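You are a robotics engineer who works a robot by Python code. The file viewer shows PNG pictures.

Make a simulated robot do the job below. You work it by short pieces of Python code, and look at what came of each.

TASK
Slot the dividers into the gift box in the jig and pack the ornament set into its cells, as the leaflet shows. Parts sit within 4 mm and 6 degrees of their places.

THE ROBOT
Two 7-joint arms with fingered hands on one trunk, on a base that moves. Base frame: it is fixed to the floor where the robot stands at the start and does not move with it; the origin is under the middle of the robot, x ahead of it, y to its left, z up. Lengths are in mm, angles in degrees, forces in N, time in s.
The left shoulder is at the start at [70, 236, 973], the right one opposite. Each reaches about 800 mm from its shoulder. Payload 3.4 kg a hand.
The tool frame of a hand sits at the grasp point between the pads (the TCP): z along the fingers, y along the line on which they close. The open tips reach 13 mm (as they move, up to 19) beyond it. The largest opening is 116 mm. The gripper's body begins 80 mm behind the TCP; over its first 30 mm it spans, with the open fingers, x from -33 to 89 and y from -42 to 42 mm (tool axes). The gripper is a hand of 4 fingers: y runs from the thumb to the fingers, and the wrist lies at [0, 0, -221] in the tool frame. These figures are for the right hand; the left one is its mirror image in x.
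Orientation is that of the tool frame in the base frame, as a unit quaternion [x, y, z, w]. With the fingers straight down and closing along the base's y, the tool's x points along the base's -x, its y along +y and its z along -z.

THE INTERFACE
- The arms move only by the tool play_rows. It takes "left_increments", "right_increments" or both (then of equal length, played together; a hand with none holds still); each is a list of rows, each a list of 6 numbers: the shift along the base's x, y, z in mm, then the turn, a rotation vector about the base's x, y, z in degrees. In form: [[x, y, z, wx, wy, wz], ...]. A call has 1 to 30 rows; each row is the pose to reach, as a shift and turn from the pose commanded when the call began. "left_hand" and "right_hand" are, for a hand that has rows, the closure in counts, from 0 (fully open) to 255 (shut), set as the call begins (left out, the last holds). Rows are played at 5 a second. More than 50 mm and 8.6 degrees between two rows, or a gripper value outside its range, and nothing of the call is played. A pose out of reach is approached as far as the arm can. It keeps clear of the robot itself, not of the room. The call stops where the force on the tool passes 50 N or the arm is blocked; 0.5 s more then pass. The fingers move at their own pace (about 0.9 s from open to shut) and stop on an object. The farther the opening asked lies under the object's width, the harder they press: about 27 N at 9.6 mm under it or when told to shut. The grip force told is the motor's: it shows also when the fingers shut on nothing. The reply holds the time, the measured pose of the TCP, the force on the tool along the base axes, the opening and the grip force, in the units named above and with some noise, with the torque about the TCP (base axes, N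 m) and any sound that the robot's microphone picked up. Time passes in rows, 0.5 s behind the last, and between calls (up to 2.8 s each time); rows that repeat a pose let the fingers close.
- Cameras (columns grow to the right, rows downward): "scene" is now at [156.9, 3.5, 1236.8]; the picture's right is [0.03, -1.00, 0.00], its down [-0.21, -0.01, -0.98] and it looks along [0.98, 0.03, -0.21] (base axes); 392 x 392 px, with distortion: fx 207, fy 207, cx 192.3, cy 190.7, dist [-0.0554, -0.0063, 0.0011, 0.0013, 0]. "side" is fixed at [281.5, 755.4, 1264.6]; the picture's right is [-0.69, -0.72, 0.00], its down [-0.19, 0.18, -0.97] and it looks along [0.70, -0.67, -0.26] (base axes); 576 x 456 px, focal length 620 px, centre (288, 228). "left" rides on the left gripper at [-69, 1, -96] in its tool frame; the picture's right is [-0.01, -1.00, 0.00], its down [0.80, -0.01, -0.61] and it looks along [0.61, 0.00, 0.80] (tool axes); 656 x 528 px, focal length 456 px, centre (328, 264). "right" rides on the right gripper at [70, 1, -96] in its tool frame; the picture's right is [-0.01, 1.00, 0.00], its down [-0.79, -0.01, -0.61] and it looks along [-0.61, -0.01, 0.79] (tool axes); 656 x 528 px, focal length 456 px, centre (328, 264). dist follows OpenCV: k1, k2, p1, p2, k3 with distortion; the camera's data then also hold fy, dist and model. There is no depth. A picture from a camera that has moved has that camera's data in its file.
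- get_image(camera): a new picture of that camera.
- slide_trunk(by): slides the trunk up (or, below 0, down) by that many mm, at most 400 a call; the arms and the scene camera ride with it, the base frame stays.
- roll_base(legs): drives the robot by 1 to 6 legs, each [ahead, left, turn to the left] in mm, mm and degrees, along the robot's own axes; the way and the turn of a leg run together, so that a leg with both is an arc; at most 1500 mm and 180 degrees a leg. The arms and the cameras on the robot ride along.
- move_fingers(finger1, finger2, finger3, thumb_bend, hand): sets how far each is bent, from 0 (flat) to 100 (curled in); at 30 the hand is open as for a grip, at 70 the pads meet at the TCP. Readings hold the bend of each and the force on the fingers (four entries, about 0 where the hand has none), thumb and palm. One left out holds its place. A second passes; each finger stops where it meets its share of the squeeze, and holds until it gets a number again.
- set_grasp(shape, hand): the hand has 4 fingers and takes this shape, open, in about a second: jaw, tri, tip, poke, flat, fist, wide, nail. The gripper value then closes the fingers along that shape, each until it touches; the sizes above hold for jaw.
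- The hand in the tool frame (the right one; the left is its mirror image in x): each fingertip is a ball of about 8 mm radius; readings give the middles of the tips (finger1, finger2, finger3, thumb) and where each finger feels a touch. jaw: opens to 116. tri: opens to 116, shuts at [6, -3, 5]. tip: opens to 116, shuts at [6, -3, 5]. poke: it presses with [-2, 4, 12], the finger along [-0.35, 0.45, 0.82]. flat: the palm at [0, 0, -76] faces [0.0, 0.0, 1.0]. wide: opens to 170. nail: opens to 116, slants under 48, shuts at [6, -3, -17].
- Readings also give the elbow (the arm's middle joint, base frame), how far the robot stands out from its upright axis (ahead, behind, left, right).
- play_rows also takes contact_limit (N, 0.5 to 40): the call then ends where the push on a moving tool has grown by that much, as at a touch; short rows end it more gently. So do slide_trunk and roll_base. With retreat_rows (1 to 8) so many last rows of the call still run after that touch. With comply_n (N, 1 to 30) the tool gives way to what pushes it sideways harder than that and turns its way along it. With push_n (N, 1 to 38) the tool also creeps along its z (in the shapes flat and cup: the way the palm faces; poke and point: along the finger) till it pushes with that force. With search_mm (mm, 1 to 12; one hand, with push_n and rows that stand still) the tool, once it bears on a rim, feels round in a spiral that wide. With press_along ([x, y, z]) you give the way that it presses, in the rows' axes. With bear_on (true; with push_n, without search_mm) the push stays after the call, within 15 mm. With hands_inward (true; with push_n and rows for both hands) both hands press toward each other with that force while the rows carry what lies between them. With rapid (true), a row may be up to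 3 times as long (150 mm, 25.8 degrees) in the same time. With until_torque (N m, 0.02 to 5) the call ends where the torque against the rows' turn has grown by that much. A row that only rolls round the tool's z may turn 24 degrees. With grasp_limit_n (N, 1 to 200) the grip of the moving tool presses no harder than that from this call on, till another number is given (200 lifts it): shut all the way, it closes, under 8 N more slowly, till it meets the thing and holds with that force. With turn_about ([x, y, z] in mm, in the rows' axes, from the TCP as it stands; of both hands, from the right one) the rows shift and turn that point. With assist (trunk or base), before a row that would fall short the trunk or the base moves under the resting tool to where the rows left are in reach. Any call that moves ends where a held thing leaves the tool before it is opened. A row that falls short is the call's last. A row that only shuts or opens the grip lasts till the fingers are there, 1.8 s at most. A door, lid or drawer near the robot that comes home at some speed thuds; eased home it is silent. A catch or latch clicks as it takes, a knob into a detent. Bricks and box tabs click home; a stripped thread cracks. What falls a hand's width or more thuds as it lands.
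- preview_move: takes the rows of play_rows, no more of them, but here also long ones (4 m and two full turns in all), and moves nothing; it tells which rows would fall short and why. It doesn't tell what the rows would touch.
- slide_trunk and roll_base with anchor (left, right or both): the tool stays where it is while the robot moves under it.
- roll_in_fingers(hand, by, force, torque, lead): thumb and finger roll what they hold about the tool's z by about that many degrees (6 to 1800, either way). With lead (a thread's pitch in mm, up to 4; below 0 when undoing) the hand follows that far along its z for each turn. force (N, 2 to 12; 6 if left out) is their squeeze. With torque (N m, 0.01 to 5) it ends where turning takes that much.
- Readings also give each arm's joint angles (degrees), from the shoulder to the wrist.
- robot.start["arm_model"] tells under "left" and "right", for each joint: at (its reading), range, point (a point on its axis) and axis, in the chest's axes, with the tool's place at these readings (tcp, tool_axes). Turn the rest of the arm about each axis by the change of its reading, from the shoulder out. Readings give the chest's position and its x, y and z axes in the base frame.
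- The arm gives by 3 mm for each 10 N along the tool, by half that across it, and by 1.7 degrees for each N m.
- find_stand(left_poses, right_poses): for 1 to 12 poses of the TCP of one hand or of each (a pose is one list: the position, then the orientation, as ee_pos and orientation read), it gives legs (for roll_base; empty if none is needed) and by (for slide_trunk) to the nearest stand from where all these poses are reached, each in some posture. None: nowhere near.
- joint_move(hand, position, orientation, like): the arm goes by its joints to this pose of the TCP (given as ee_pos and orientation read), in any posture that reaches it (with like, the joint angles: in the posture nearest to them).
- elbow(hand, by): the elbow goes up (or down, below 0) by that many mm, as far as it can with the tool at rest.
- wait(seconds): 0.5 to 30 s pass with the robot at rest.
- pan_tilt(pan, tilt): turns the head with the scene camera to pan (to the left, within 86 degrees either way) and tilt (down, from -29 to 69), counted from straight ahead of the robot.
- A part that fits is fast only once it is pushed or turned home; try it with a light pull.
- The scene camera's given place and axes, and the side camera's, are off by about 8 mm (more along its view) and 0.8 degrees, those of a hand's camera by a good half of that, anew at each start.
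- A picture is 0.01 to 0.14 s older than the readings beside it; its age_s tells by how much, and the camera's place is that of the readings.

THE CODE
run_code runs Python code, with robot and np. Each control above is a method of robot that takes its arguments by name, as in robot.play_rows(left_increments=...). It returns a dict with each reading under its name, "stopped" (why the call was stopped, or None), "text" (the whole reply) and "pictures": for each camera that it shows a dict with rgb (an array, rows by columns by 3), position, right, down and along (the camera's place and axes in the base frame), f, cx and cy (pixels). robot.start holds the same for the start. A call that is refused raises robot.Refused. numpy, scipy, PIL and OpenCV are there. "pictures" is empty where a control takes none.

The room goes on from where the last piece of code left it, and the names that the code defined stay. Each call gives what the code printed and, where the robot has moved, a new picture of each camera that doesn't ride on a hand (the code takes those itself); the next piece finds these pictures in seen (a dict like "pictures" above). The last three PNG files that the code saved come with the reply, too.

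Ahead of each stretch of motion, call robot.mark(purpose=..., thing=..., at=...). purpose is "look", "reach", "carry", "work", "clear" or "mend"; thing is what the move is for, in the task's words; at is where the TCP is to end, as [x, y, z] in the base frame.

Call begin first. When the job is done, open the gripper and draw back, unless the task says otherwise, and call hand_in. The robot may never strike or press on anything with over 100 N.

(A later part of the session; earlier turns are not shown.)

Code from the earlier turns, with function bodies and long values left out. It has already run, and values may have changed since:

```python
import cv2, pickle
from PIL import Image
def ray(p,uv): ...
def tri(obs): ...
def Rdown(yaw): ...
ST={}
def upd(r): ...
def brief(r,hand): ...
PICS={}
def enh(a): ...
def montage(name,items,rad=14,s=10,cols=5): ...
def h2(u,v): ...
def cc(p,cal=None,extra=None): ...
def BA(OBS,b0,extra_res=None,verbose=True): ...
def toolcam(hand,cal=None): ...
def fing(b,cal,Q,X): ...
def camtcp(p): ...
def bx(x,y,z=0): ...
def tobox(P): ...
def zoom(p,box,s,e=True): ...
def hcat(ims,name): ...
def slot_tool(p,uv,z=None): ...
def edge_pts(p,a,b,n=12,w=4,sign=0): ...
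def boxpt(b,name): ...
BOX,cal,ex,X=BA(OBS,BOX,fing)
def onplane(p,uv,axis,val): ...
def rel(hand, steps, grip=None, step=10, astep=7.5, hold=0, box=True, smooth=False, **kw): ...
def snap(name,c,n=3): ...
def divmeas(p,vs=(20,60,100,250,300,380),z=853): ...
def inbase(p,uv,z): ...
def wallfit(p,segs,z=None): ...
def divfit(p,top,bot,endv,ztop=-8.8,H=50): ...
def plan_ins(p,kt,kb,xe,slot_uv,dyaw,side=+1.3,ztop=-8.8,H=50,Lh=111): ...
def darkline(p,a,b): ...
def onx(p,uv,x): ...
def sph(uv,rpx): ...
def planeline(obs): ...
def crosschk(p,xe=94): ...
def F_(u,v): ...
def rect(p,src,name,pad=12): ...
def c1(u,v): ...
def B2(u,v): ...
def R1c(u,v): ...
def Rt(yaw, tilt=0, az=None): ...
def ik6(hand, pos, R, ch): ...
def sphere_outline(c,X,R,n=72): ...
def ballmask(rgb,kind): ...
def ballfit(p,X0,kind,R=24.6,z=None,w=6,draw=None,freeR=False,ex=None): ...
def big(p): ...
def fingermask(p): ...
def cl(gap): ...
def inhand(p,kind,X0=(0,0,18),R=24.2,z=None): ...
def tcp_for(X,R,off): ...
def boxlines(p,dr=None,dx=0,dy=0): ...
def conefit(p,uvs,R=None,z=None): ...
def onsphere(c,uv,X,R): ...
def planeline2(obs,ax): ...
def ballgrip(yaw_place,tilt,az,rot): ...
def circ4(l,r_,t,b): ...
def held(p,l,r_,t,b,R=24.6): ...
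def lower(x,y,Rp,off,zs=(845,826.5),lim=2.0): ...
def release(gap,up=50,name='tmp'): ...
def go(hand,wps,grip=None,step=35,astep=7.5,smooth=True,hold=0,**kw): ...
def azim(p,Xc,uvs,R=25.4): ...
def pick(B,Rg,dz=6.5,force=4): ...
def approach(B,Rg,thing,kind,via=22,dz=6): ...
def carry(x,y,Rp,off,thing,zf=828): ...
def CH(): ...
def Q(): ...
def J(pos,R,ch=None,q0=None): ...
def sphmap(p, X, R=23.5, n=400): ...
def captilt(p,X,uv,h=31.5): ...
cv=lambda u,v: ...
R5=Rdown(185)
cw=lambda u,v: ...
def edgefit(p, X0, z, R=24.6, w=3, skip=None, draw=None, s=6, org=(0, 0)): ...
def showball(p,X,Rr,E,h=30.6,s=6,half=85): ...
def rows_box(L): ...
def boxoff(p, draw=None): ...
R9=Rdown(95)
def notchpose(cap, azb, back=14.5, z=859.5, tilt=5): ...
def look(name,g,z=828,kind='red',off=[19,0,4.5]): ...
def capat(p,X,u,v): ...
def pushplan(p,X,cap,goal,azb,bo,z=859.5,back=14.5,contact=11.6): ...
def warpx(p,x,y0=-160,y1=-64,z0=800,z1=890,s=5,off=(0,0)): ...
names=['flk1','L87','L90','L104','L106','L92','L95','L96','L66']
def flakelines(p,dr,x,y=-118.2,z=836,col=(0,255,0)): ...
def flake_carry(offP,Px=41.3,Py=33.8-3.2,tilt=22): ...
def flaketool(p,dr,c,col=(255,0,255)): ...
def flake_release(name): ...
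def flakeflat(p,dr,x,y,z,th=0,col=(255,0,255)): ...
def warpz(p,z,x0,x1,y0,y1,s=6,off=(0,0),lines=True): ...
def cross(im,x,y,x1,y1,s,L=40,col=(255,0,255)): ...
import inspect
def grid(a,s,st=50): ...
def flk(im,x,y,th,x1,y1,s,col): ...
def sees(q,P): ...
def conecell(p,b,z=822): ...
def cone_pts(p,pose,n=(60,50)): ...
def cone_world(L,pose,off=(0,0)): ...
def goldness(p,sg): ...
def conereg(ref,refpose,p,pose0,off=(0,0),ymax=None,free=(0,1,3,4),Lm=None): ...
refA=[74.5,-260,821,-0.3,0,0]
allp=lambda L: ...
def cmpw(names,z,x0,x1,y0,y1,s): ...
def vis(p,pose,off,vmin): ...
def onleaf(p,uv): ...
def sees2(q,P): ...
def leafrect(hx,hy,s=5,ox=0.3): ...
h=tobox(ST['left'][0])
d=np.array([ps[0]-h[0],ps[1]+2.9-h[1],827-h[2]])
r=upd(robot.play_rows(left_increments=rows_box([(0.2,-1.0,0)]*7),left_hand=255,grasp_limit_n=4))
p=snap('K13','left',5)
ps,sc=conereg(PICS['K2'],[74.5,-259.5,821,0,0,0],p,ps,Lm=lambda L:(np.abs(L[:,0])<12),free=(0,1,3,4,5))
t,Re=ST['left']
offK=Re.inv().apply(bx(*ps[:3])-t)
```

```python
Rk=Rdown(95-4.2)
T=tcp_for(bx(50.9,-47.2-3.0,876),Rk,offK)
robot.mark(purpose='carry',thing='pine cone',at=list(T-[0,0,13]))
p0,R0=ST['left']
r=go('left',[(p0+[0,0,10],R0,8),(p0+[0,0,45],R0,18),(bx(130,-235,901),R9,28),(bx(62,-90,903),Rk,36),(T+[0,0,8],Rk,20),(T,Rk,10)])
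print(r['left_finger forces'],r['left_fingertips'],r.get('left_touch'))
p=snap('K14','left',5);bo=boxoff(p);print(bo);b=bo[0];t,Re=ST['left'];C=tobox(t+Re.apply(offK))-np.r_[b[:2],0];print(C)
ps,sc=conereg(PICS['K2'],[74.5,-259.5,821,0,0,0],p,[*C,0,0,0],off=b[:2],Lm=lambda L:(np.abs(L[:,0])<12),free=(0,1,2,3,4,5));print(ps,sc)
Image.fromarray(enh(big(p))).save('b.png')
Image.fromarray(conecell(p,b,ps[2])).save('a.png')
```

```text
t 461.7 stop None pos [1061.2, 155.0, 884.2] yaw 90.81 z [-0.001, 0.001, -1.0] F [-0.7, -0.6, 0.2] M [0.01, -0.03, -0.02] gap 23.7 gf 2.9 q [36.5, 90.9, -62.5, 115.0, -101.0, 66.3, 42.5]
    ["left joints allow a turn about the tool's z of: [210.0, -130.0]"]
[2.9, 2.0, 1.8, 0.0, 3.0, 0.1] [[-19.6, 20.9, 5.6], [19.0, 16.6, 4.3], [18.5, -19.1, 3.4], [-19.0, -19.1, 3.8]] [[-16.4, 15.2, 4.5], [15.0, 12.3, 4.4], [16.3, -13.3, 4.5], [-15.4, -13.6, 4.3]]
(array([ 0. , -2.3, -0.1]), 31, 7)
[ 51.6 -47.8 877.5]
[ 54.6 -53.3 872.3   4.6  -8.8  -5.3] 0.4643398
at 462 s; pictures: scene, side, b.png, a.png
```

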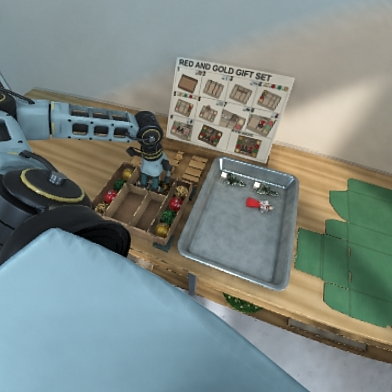

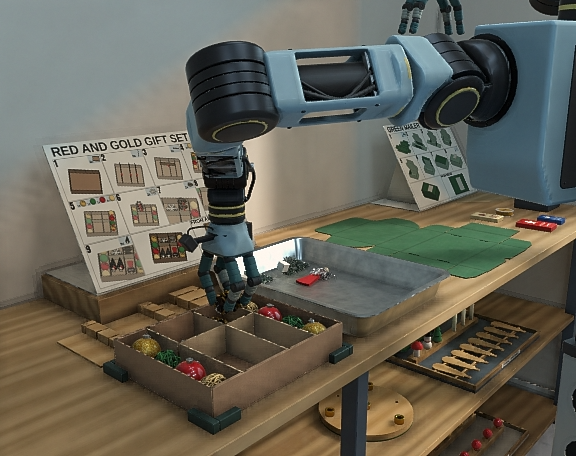

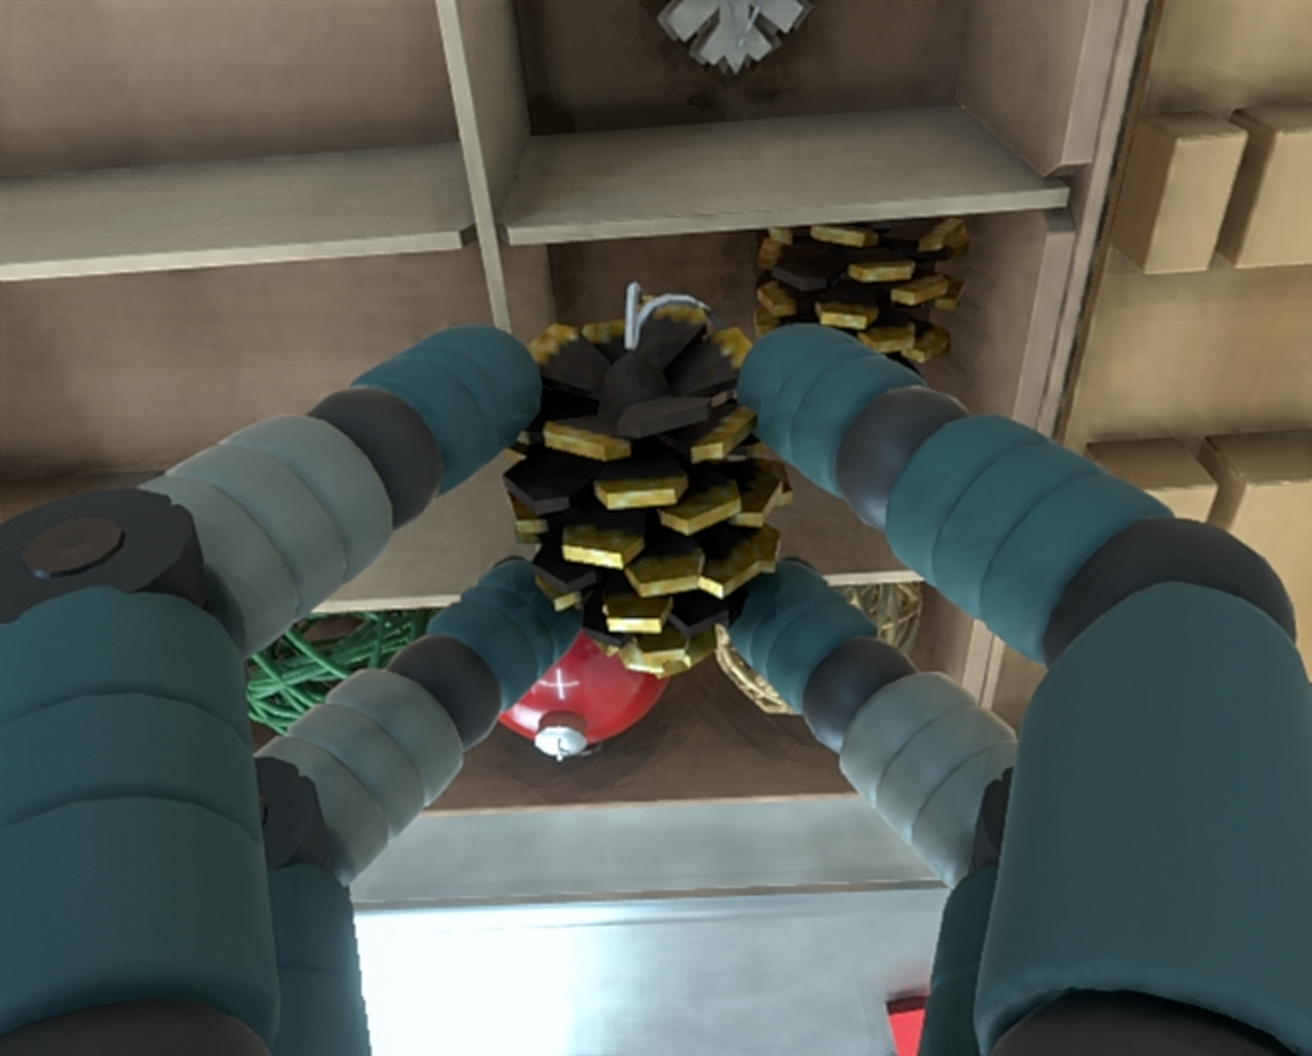

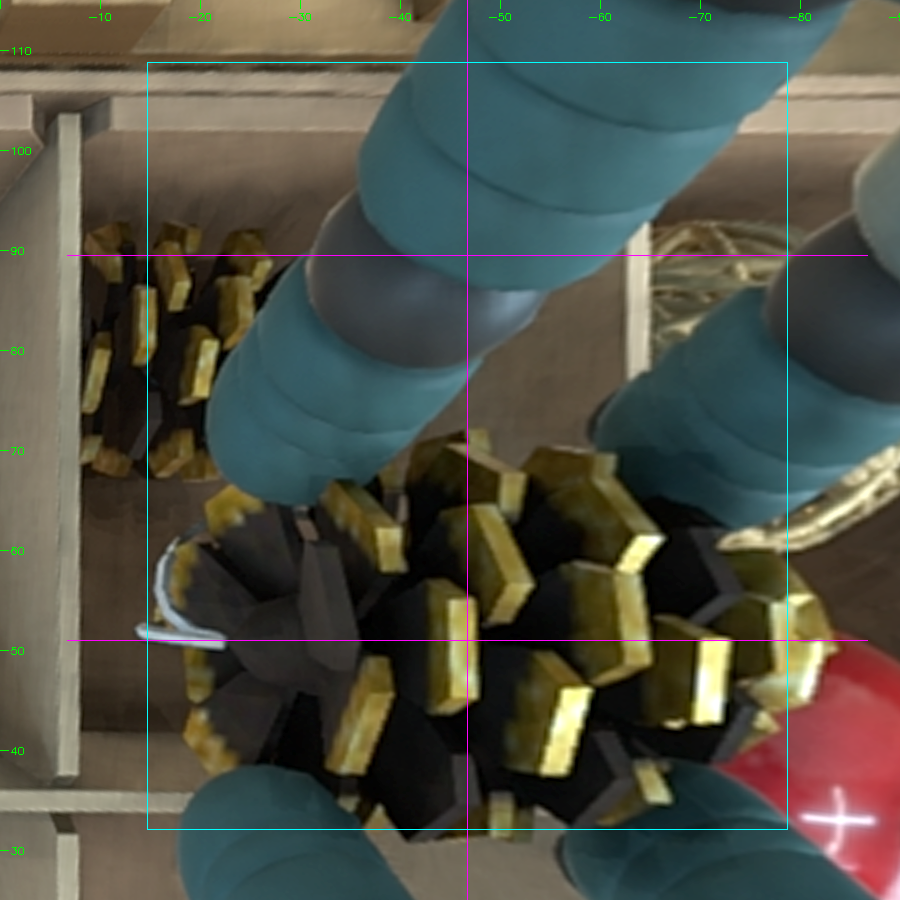

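```python
r=rel('left',[(-0.3,0.4,-6),(-0.3,0.4,-15)],step=8,contact_limit=2)
p=snap('K15','left',5);bo=boxoff(p);print(bo);b=bo[0];t,Re=ST['left'];C=tobox(t+Re.apply(offK))-np.r_[b[:2],0];print(C)
Image.fromarray(conecell(p,b,C[2])).save('a.png')
```

```text
t 462.9 stop None pos [1059.9, 153.8, 868.1] yaw 90.81 z [-0.001, 0.001, -1.0] F [-0.3, -0.1, 0.2] M [0.0, -0.04, -0.01] gap 23.7 gf 3.0 q [35.1, 89.4, -63.5, 113.5, -102.7, 64.5, 42.8]
    ["left joints allow a turn about the tool's z of: [210.0, -130.0]"]
   box [ 49.6 -44.7 868.1]
(array([-0.6, -3. , -0.1]), 29, 5)
[ 50.4 -47.5 860.7]
at 463 s; pictures: scene, side, a.png
```

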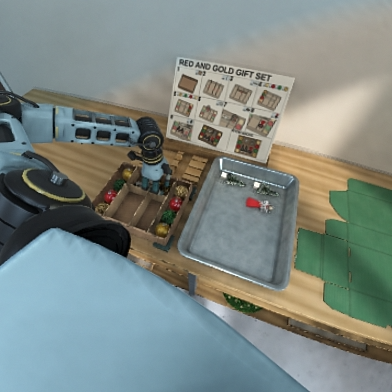

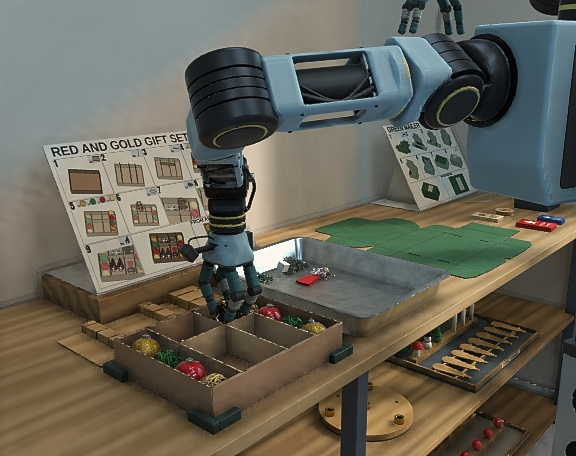

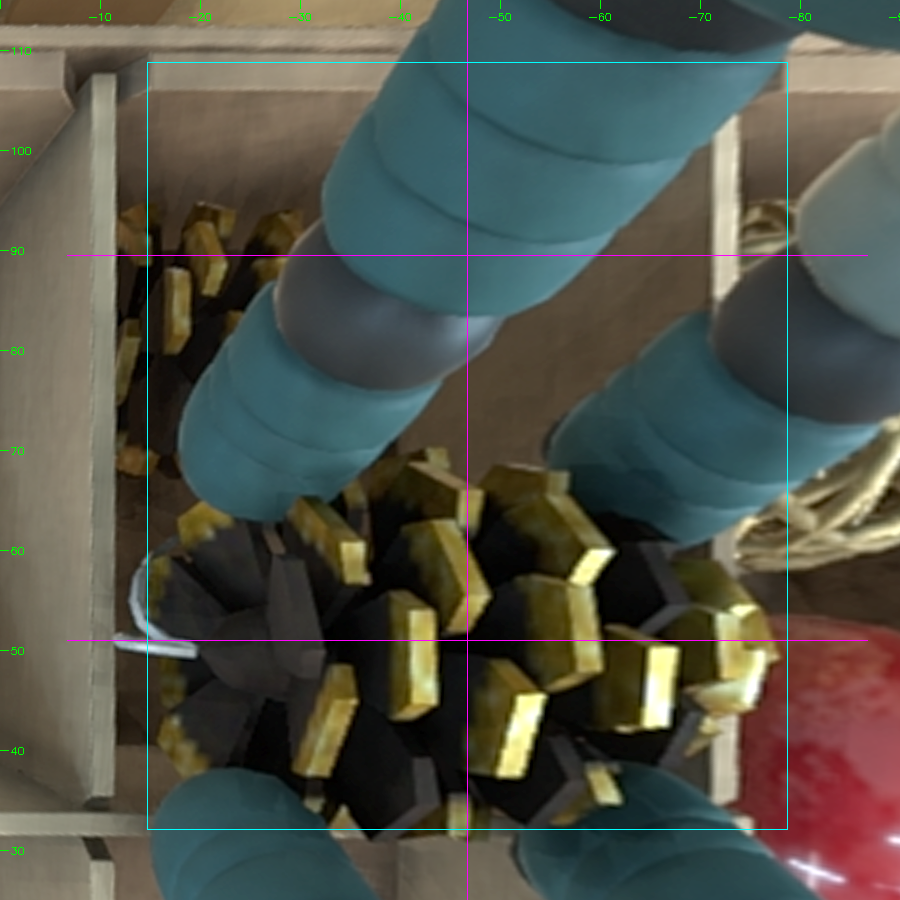

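```python
r=rel('left',[(1.4,0.6,0.3)])
p=snap('K16','left',5);bo=boxoff(p);print(bo);b=bo[0];t,Re=ST['left'];C=tobox(t+Re.apply(offK))-np.r_[b[:2],0];print(C)
Image.fromarray(conecell(p,b,C[2])).save('a.png')
```

```text
t 463.3 stop None pos [1062.1, 154.2, 866.7] yaw 90.81 z [-0.001, 0.001, -1.0] F [1.1, -0.4, -0.1] M [0.02, 0.03, 0.01] gap 23.7 gf 3.1 q [35.2, 89.3, -63.4, 113.2, -102.7, 64.5, 42.6]
    ["left joints allow a turn about the tool's z of: [210.0, -130.0]"]
   box [ 51.9 -44.5 866.7]
(array([ 0.2, -3. , -0.1]), 28, 6)
[ 51.3 -47.2 860.3]
at 463 s; pictures: scene, side, a.png
```

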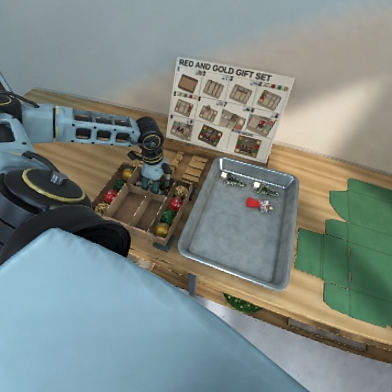

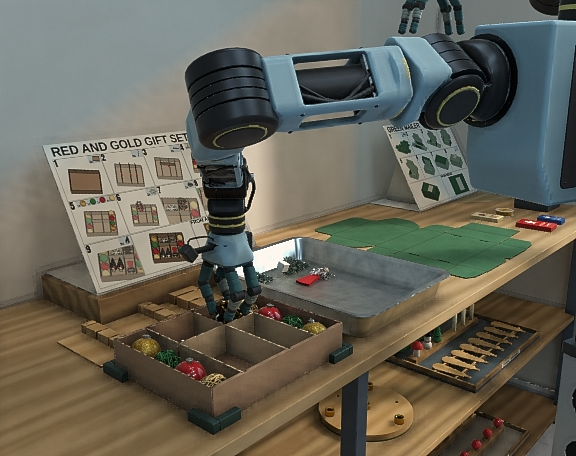

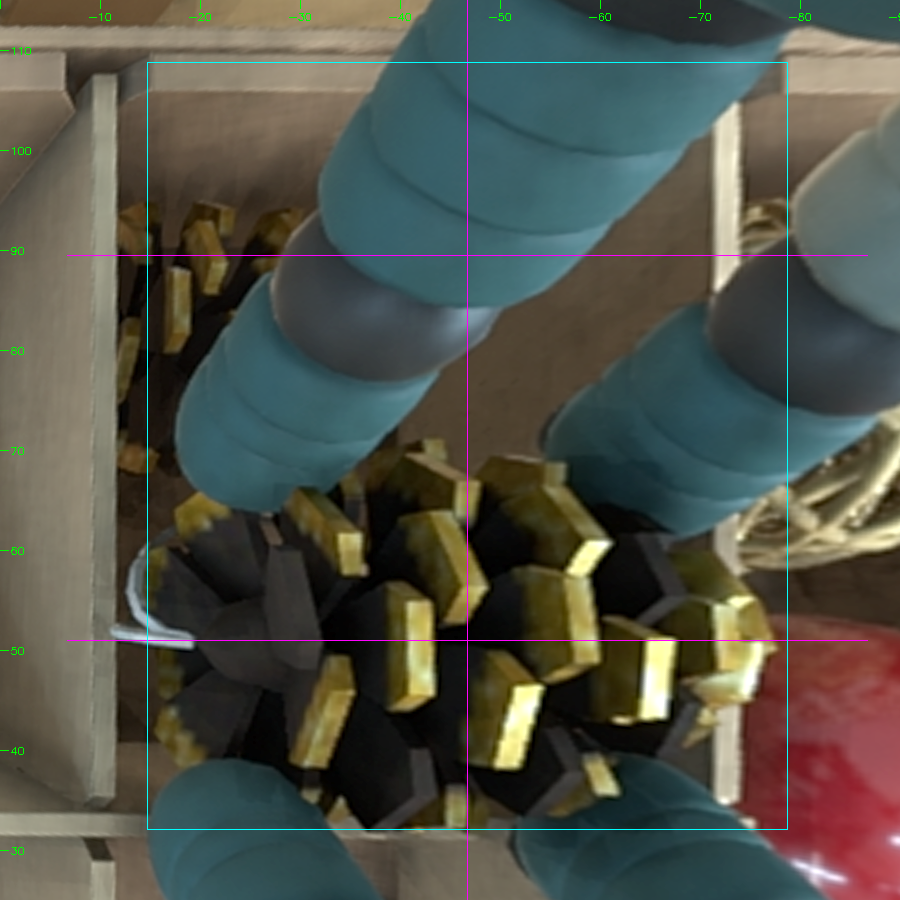

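```python
robot.mark(purpose='clear',thing='pine cone',at=list(ST['left'][0]+[18,0,22]))
r=upd(robot.play_rows(left_increments=rows_box([(0,0,0.6),(0,0,0.8),(0,0,3),(6,-4,12,0,0,2),(18,-10,24,0,0,4.2)]),left_hand=cl(56),grasp_limit_n=20));brief(r,'left')
p=snap('K17','left',5);bo=boxoff(p);print(bo);b=bo[0]
Image.fromarray(enh(big(p))).save('b.png')
Image.fromarray(conecell(p,b)).save('a.png')
```

```text
t 465.8 stop None pos [1081.0, 146.7, 892.3] yaw 94.78 z [0.004, 0.004, -1.0] F [-0.2, -0.4, 0.9] M [0.01, 0.0, 0.01] gap 55.6 gf 0.0 q [38.1, 87.3, -60.2, 112.0, -101.2, 70.4, 46.0]
    ["left joints allow a turn about the tool's z of: [210.0, -120.0]"]
(array([-0.6, -2.3, -0.1]), 32, 7)
at 466 s; pictures: scene, side, b.png, a.png
```

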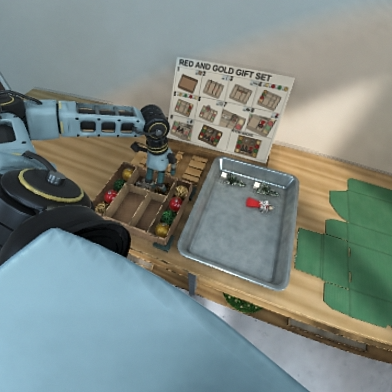

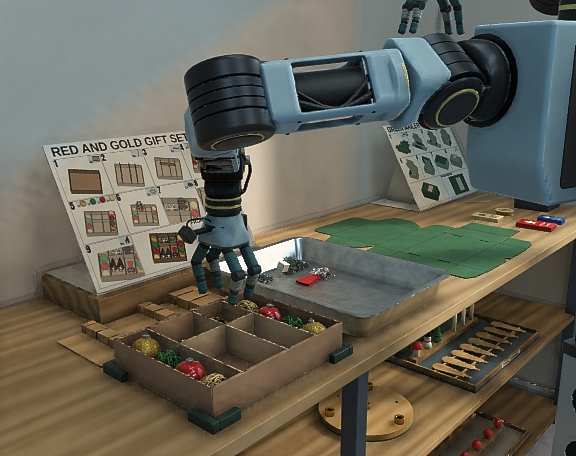

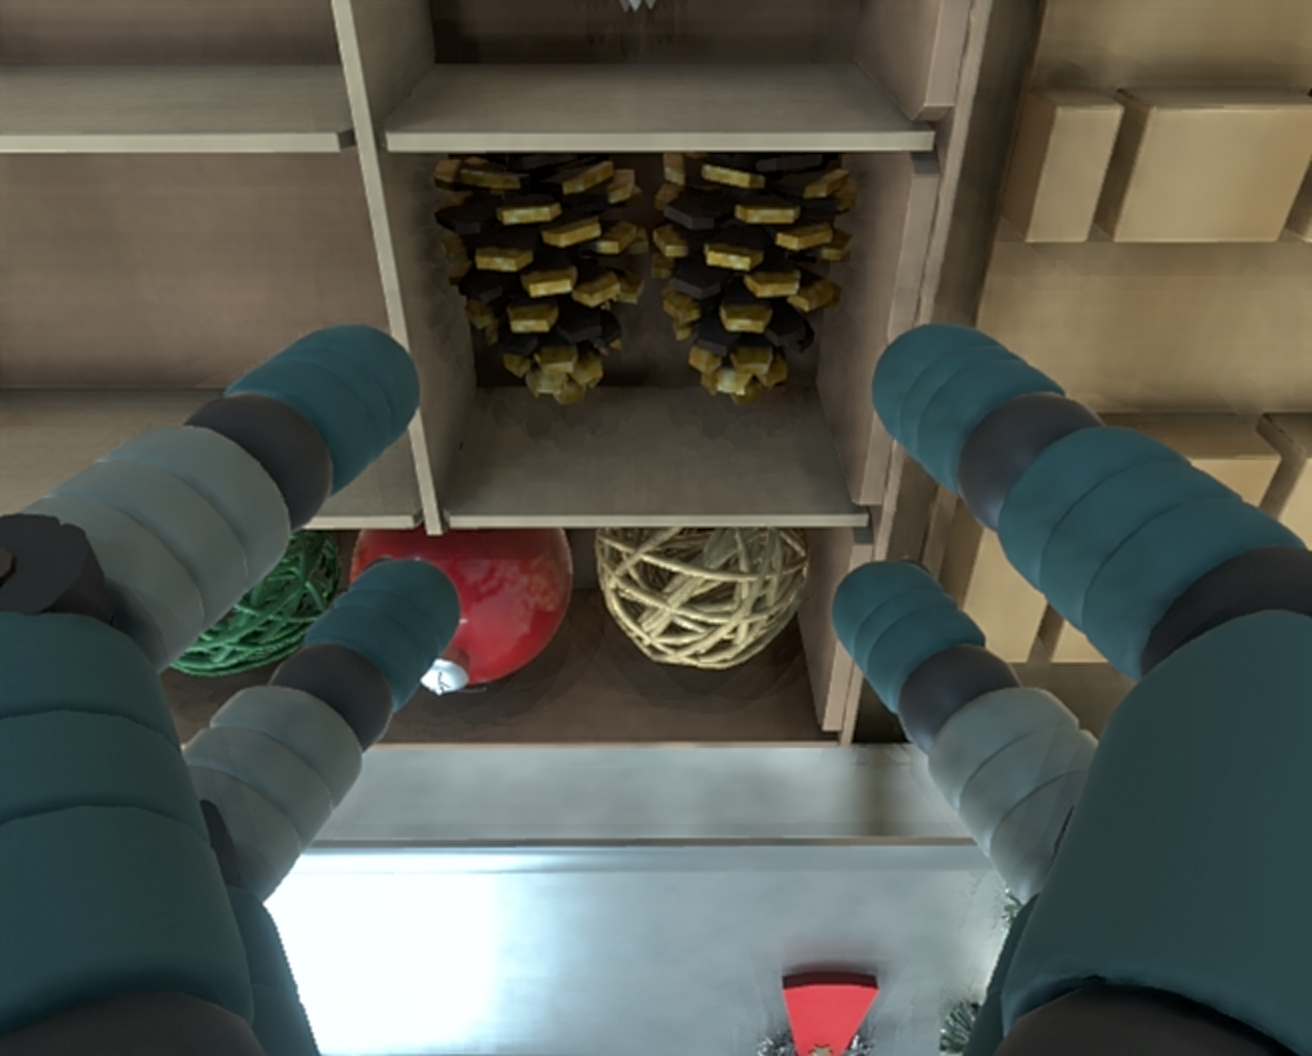

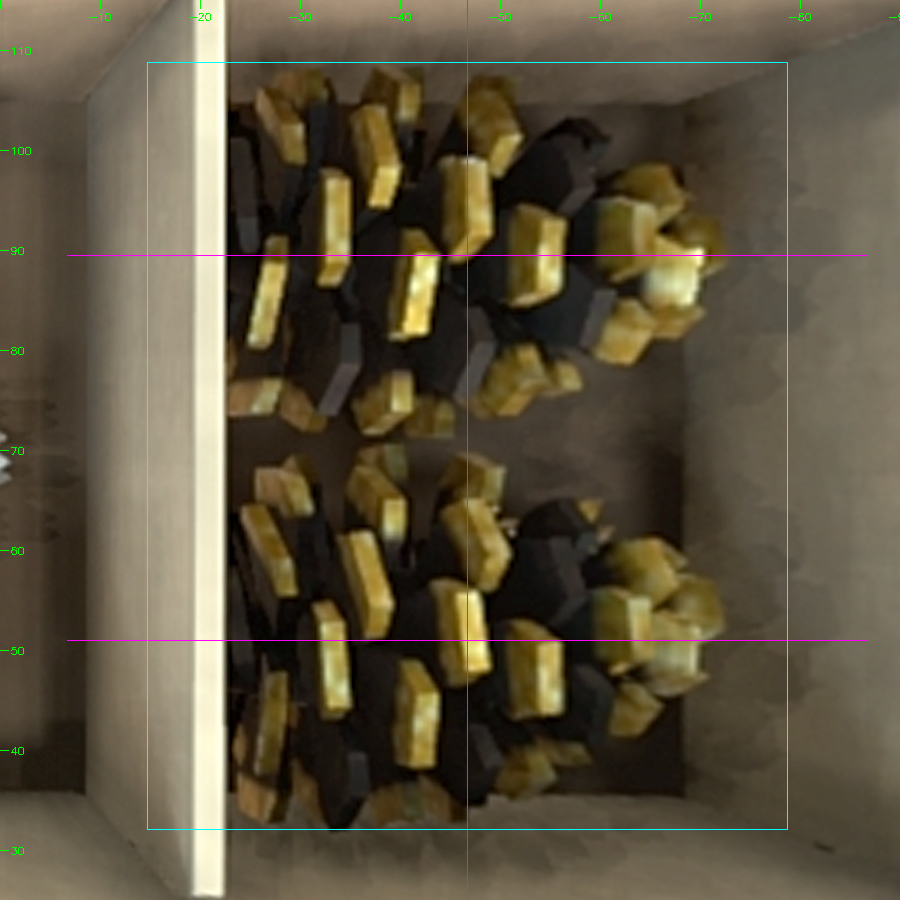

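```python
for x0 in(89.5,51.3):
    for fr in[(0,1,3,4),(0,1,3,4,5)]:
        print(conereg(PICS['K1'],refA,p,[x0,-44.5,822,0 if x0>70 else 2,0,0],off=b[:2],ymax=15,Lm=lambda L:np.abs(L[:,0])<16.5,free=fr))
# floor edges of the cell, for the same view
for nm,P in[('right divider foot',bx(70+b[0],-78.7+b[1],803.3)),('left divider foot',bx(70+b[0],-12.1+b[1],803.3))]:
    c=cc(p);d=P-c['position'];Q=c['position']+d*(822-c['position'][2])/d[2];print(nm,tobox(Q)-np.r_[b[:2],0])
```

```text
(array([ 89.3, -45.3, 822. ,  -2.4,   0.9,   0. ]), np.float32(0.75787395))
(array([ 89.2, -45.7, 822. ,  -2.8,   1.4,  -2.4]), np.float32(0.77767503))
(array([ 52.3, -45.1, 822. ,   4.6,   0.6,   0. ]), np.float32(0.70146793))
(array([ 52.6, -45.4, 822. ,   4.8,  -0.6,  -2.1]), np.float32(0.71790177))
right divider foot [ 70.2 -68.8 822. ]
left divider foot [ 70.2  -8.9 822. ]
at 466 s; pictures: none, as the robot has not moved
```

```python
for yaw in(185,5,95):
    print(yaw,J(bx(140,-371,880),Rdown(yaw)),J(bx(140,-371,818),Rdown(yaw)))
for yaw in(95,-85,5,185):print(yaw,J(bx(-33,-49,818),Rdown(yaw)),J(bx(-33,-49,900),Rdown(yaw)))
Image.fromarray(np.hstack([np.array(zoom(PICS['K12'],(250,360,400,528),5)),np.array(zoom(PICS['L86'],(300,230,480,398),5))])).save('a.png')
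Image.fromarray(enh(big(PICS['L86']))).save('b.png')
Image.fromarray(np.vstack([enh(warpz(PICS[n],812,105,175,-450,-310,s=7)) for n in ['K11','R1b']])).save('c.png')
```

```text
Traceback (most recent call last):
  File "code261", line 2, in <module>
    print(yaw,J(bx(140,-371,880),Rdown(yaw)),J(bx(140,-371,818),Rdown(yaw)))
              ~^^^^^^^^^^^^^^^^^^^^^^^^^^^^^
  File "code92", line 9, in J
    q,e=ik('left',pos,R.as_matrix(),ch or CH(),q0=Q() if q0 is None else q0);rg[6]=old;return np.round(q),round(e,1)
                                                  ~^^
TypeError: 'numpy.ndarray' object is not callable
at 466 s; pictures: none, as the robot has not moved
```

```python
def Q(): return np.array(ST['r']['left_joint angles'],float)
import types,dis,builtins
for n,f in list(globals().items()):
    if isinstance(f,types.FunctionType) and f.__globals__ is globals():
        def names(co):
            s={i.argval for i in dis.get_instructions(co) if i.opname=='LOAD_GLOBAL'}
            for k in co.co_consts:
                if isinstance(k,types.CodeType):s|=names(k)
            return s
        g=[x for x in names(f.__code__) if not hasattr(builtins,x) and not isinstance(globals().get(x),(types.FunctionType,types.ModuleType,type)) and x not in('robot','ST','BOX','PICS')]
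        if g:print(n,g)
for yaw in(185,5,95):
    print(yaw,J(bx(140,-371,880),Rdown(yaw)),J(bx(140,-371,818),Rdown(yaw)))
for yaw in(95,-85,5,185):print(yaw,J(bx(-33,-49,818),Rdown(yaw)),J(bx(-33,-49,900),Rdown(yaw)))
Image.fromarray(np.hstack([np.array(zoom(PICS['K12'],(250,360,400,528),5)),np.array(zoom(PICS['L86'],(300,230,480,398),5))])).save('a.png')
Image.fromarray(enh(big(PICS['L86']))).save('b.png')
Image.fromarray(np.vstack([enh(warpz(PICS[n],812,105,175,-450,-310,s=7)) for n in ['K11','R1b']])).save('c.png')
```

```text
fk ['AM']
ik ['AM']
upd ['LOG']
cc ['CAL']
BA ['CAL']
toolcam ['MOUNT']
camtcp ['MOUNT']
sph ['tc']
crosschk ['kt', 'kb', 'k']
rect ['H', 'W', 's']
ik6 ['AM']
J ['AM']
rows_box ['Rb']
flk ['FL']
cone_pts ['prof_s', 'prof_r']
onleaf ['P0', 'nb']
leafrect ['src']
185 (array([  60.,   22.,  -68.,   68., -119.,   89.,  151.]), np.float64(0.0)) (array([  56.,   18.,  -68.,   59., -123.,   81.,  147.]), np.float64(0.0))
5 (array([  67.,   24.,  -79.,   68., -110.,   83.,  -27.]), np.float64(0.0)) (array([  62.,   20.,  -80.,   59., -113.,   76.,  -30.]), np.float64(0.0))
95 (array([  64.,   23.,  -74.,   68., -114.,   86.,   62.]), np.float64(0.0)) (array([  59.,   19.,  -75.,   59., -117.,   79.,   59.]), np.float64(0.0))
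95 (array([  27.,   93.,  -72.,  124., -117.,   52.,   61.]), np.float64(0.0)) (array([  36.,  105.,  -69.,  134., -104.,   59.,   56.]), np.float64(0.0))
-85 (array([  25.,   93.,  -70.,  124., -117.,   52., -119.]), np.float64(0.0)) (array([  29.,  105.,  -62.,  134., -104.,   57., -123.]), np.float64(0.0))
5 (array([  26.,   93.,  -71.,  124., -117.,   52.,  -29.]), np.float64(0.0)) (array([  32.,  105.,  -66.,  134., -104.,   58.,  -33.]), np.float64(0.0))
185 (array([  29.,   93.,  -74.,  124., -117.,   52.,  151.]), np.float64(0.0)) (array([  39.,  104.,  -71.,  134., -105.,   60.,  146.]), np.float64(0.0))
at 466 s; pictures: a.png, b.png, c.png
```

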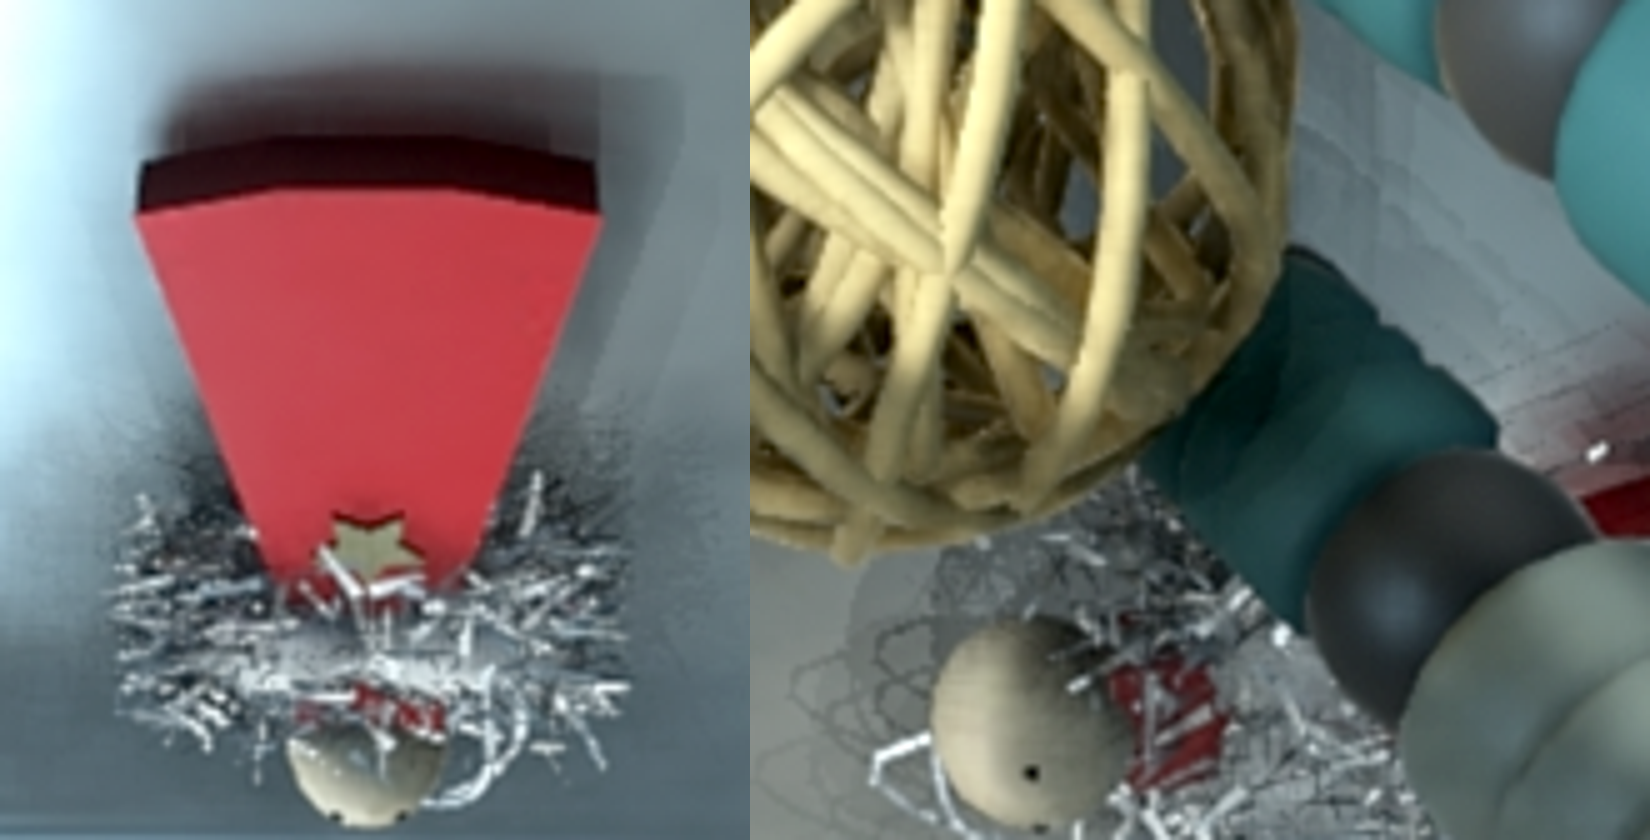

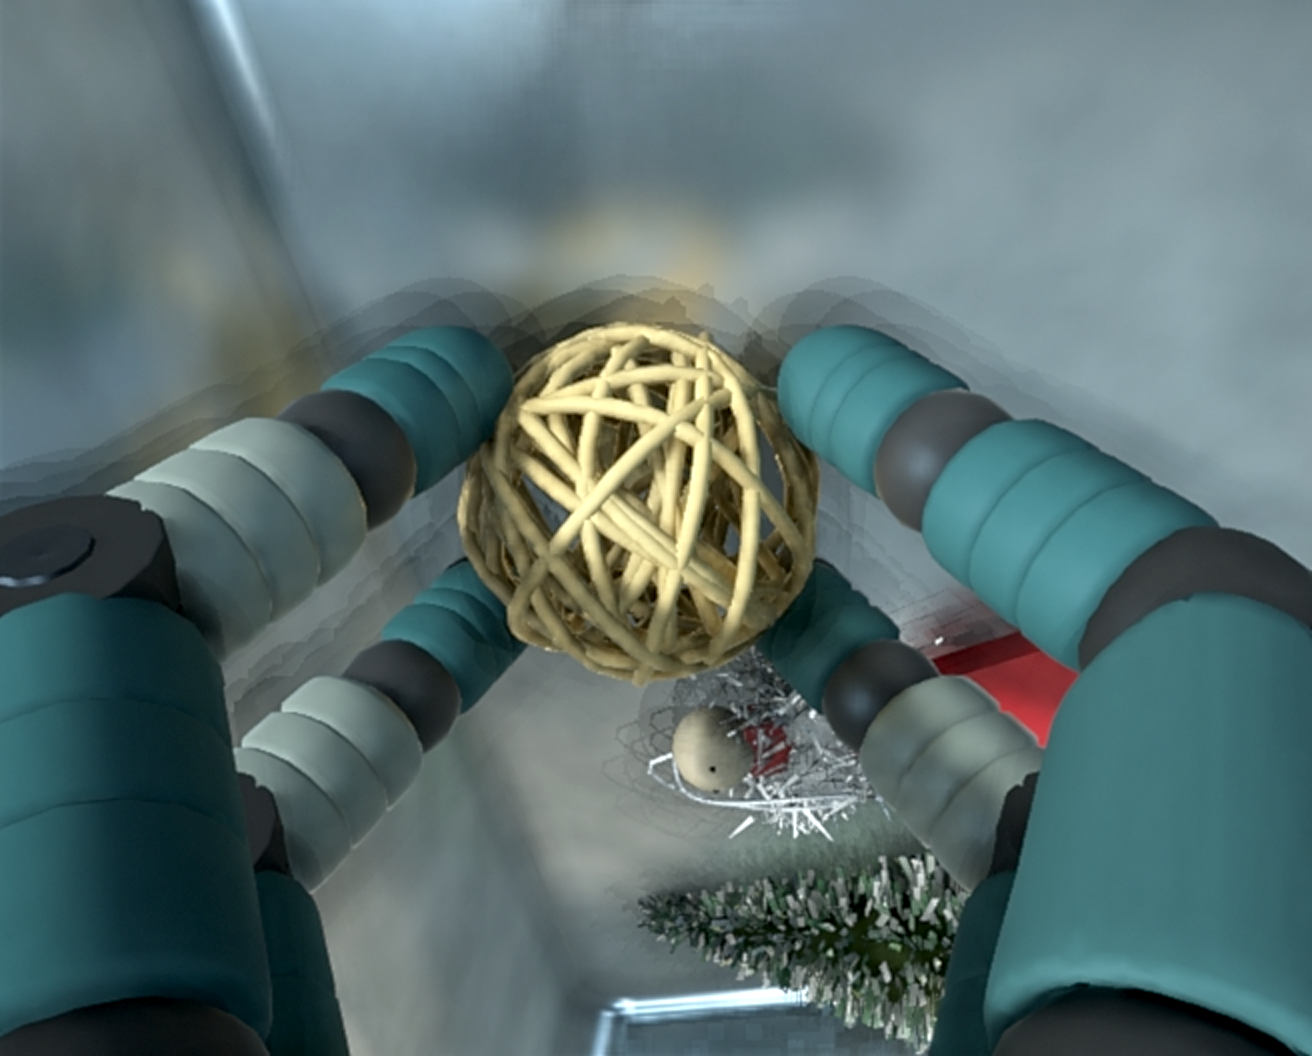

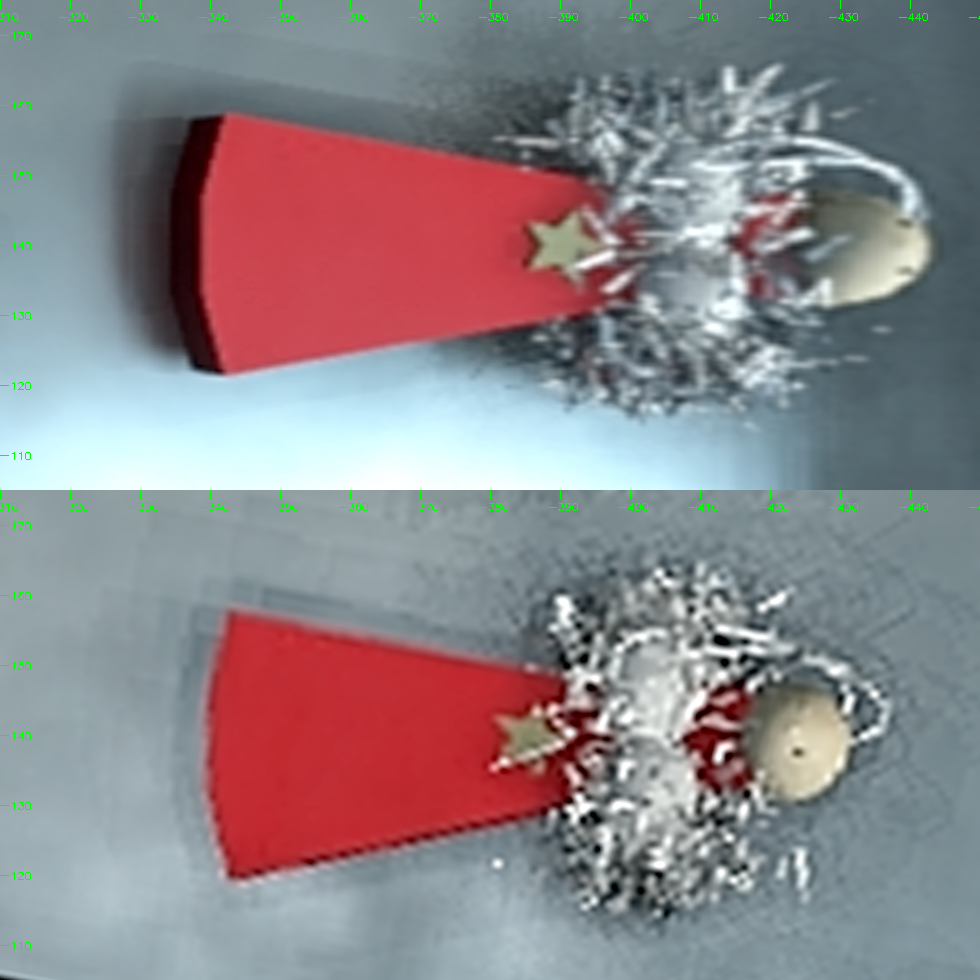

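```python
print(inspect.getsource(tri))
def T3(obs):
    A=np.zeros((3,3));bb=np.zeros(3);rs=[]
    for n,uv in obs:
        o,d=ray(cc(PICS[n]),uv);Pm=np.eye(3)-np.outer(d,d);A+=Pm;bb+=Pm@o;rs.append((o,d))
    X=np.linalg.solve(A,bb);return np.round(tobox(X),1),[round(float(np.linalg.norm(np.cross(X-o,d))),1) for o,d in rs]
print('hem corner +x top',T3([('K11',h2((721,635))),('K12',h2((740,805))),('K13',h2((735,798)))]))
print('hem corner -x top',T3([('K11',h2((572,637))),('K12',h2((555,805))),('K13',h2((550,799)))]))
print('star',T3([('K11',h2((647,763))),('K12',h2((648,940))),('ratapp',h2((868,553)))]))
print('head',T3([('K11',h2((646,848))),('K12',h2((646,1020))),('ratapp',h2((705,578))),('L86',h2((713,750)))]))
```

```text
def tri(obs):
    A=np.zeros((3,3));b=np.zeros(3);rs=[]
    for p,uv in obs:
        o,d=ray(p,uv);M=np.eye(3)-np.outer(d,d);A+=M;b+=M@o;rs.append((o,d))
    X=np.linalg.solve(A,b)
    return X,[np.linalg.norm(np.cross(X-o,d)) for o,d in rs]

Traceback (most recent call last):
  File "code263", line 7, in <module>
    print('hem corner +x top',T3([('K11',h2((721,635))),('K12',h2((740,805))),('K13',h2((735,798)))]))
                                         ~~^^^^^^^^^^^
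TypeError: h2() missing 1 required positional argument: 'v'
at 466 s; pictures: none, as the robot has not moved
```

```python
print('hem corner +x top',T3([('K11',h2(721,635)),('K12',h2(740,805)),('K13',h2(735,798))]))
print('hem corner -x top',T3([('K11',h2(572,637)),('K12',h2(555,805)),('K13',h2(550,799))]))
print('star',T3([('K11',h2(647,763)),('K12',h2(648,940)),('ratapp',h2(868,553))]))
print('head',T3([('K11',h2(646,848)),('K12',h2(646,1020)),('ratapp',h2(705,578)),('L86',h2(713,750))]))
```

```text
hem corner +x top (array([ 158.8, -341.8,  811.4]), [0.2, 0.6, 0.4])
hem corner -x top (array([ 121.7, -343.6,  810.2]), [0.0, 0.6, 0.6])
star (array([ 140.1, -386.2,  814.7]), [0.5, 0.8, 1.1])
head (array([ 139.8, -424.1,  815.6]), [0.7, 0.5, 0.1, 0.5])
at 466 s; pictures: none, as the robot has not moved
```

```python
def hi(p,box,s):
    a=p['rgb'][box[1]:box[3],box[0]:box[2]].astype(np.float32).mean(2);a=a/cv2.GaussianBlur(a,(0,0),8);a=np.clip((a-1)*1200+128,0,255).astype(np.uint8)
    return cv2.resize(a,None,fx=s,fy=s,interpolation=cv2.INTER_CUBIC)
ims=[]
for n in['K11','K12']:
    w=warpz(PICS[n],802,110,185,-400,-290,s=6,lines=False).astype(np.float32).mean(2);w=w/cv2.GaussianBlur(w,(0,0),30);ims.append(np.clip((w-1)*900+128,0,255).astype(np.uint8))
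Image.fromarray(np.vstack(ims)).save('a.png')
ims=[]
for n in['K11','K12']:
    w=warpz(PICS[n],802,110,185,-260,-200,s=10,lines=False).astype(np.float32).mean(2);w=w/cv2.GaussianBlur(w,(0,0),30);ims.append(np.clip((w-1)*900+128,0,255).astype(np.uint8))
Image.fromarray(np.hstack(ims)).save('b.png')
```

```text
at 466 s; pictures: a.png, b.png
```

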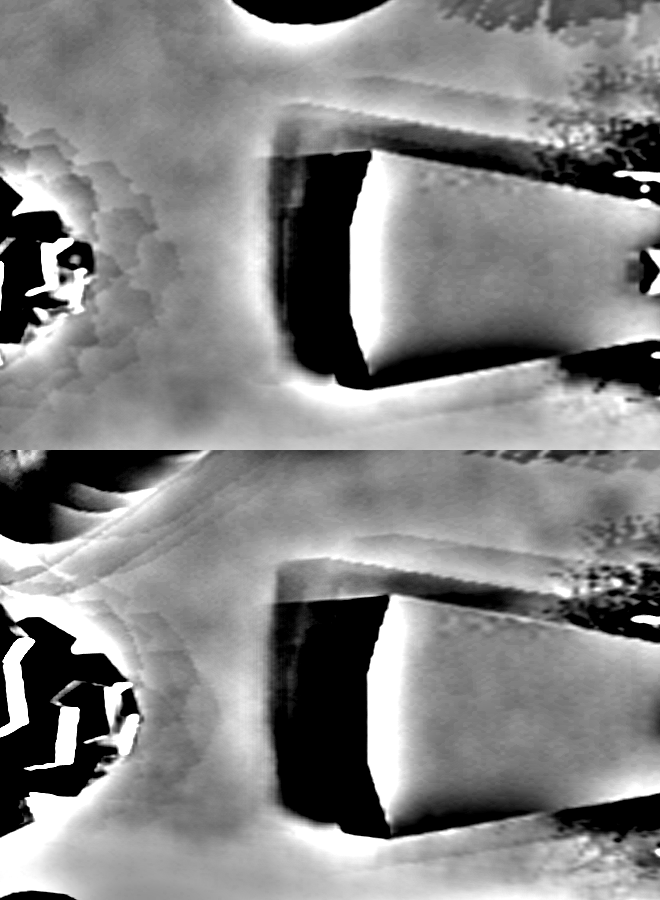

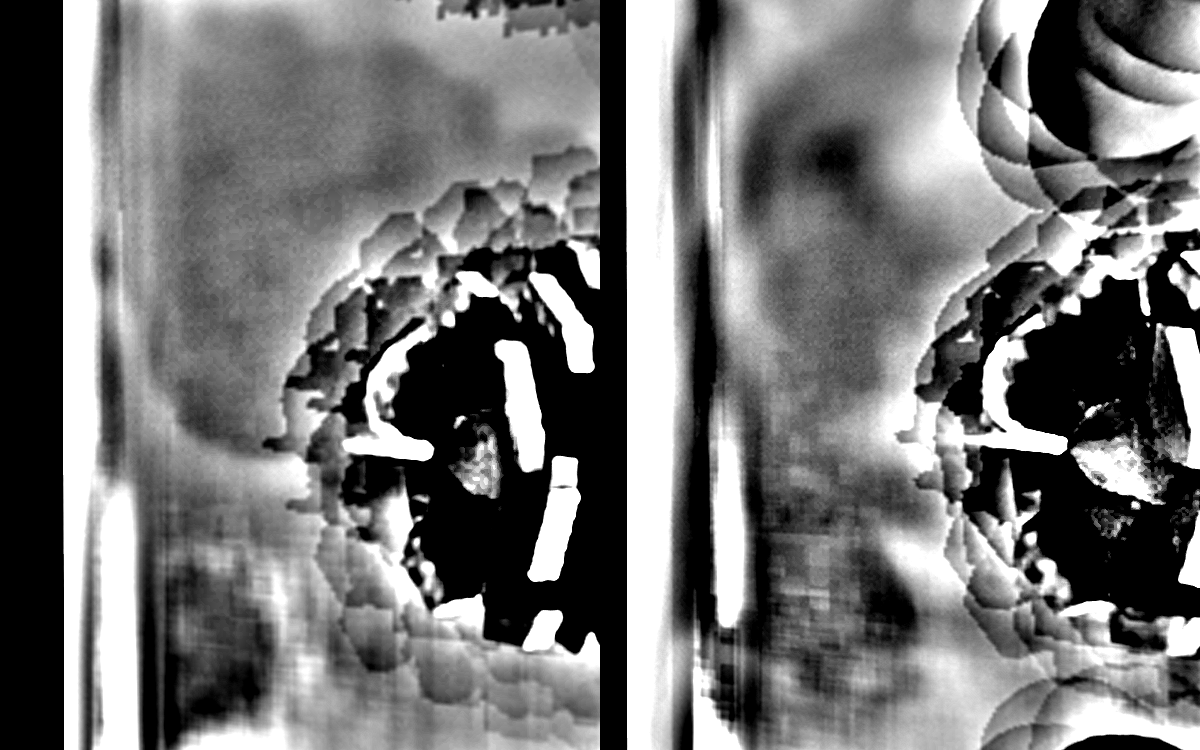

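```python
robot.mark(purpose='reach',thing='angel',at=list(bx(140,-378.5,818)))
r=go('left',[(bx(95,-170,912),Rdown(125),35),(bx(132,-340,902),Rdown(176),35),(bx(140,-378.5,876),R5,20)],grip=cl(86),astep=8.4)
p=snap('A1','left',5);print(tobox(ST['left'][0]))
Image.fromarray(enh(big(p))).save('b.png')
Image.fromarray(enh(warpz(p,811,105,175,-450,-310,s=9))).save('a.png')
```

```text
t 469.3 stop None pos [1176.9, -171.6, 875.3] yaw -174.96 z [0.0, 0.0, -1.0] F [-0.1, -0.1, 0.1] M [0.01, 0.0, 0.0] gap 85.8 gf 0.1 q [57.2, 20.2, -62.6, 68.1, -123.9, 90.8, 150.2]
    ["left joints allow a turn about the tool's z of: [320.0, -40.0]"]
[ 138.  -379.5  875.1]
at 469 s; pictures: scene, side, b.png, a.png
```

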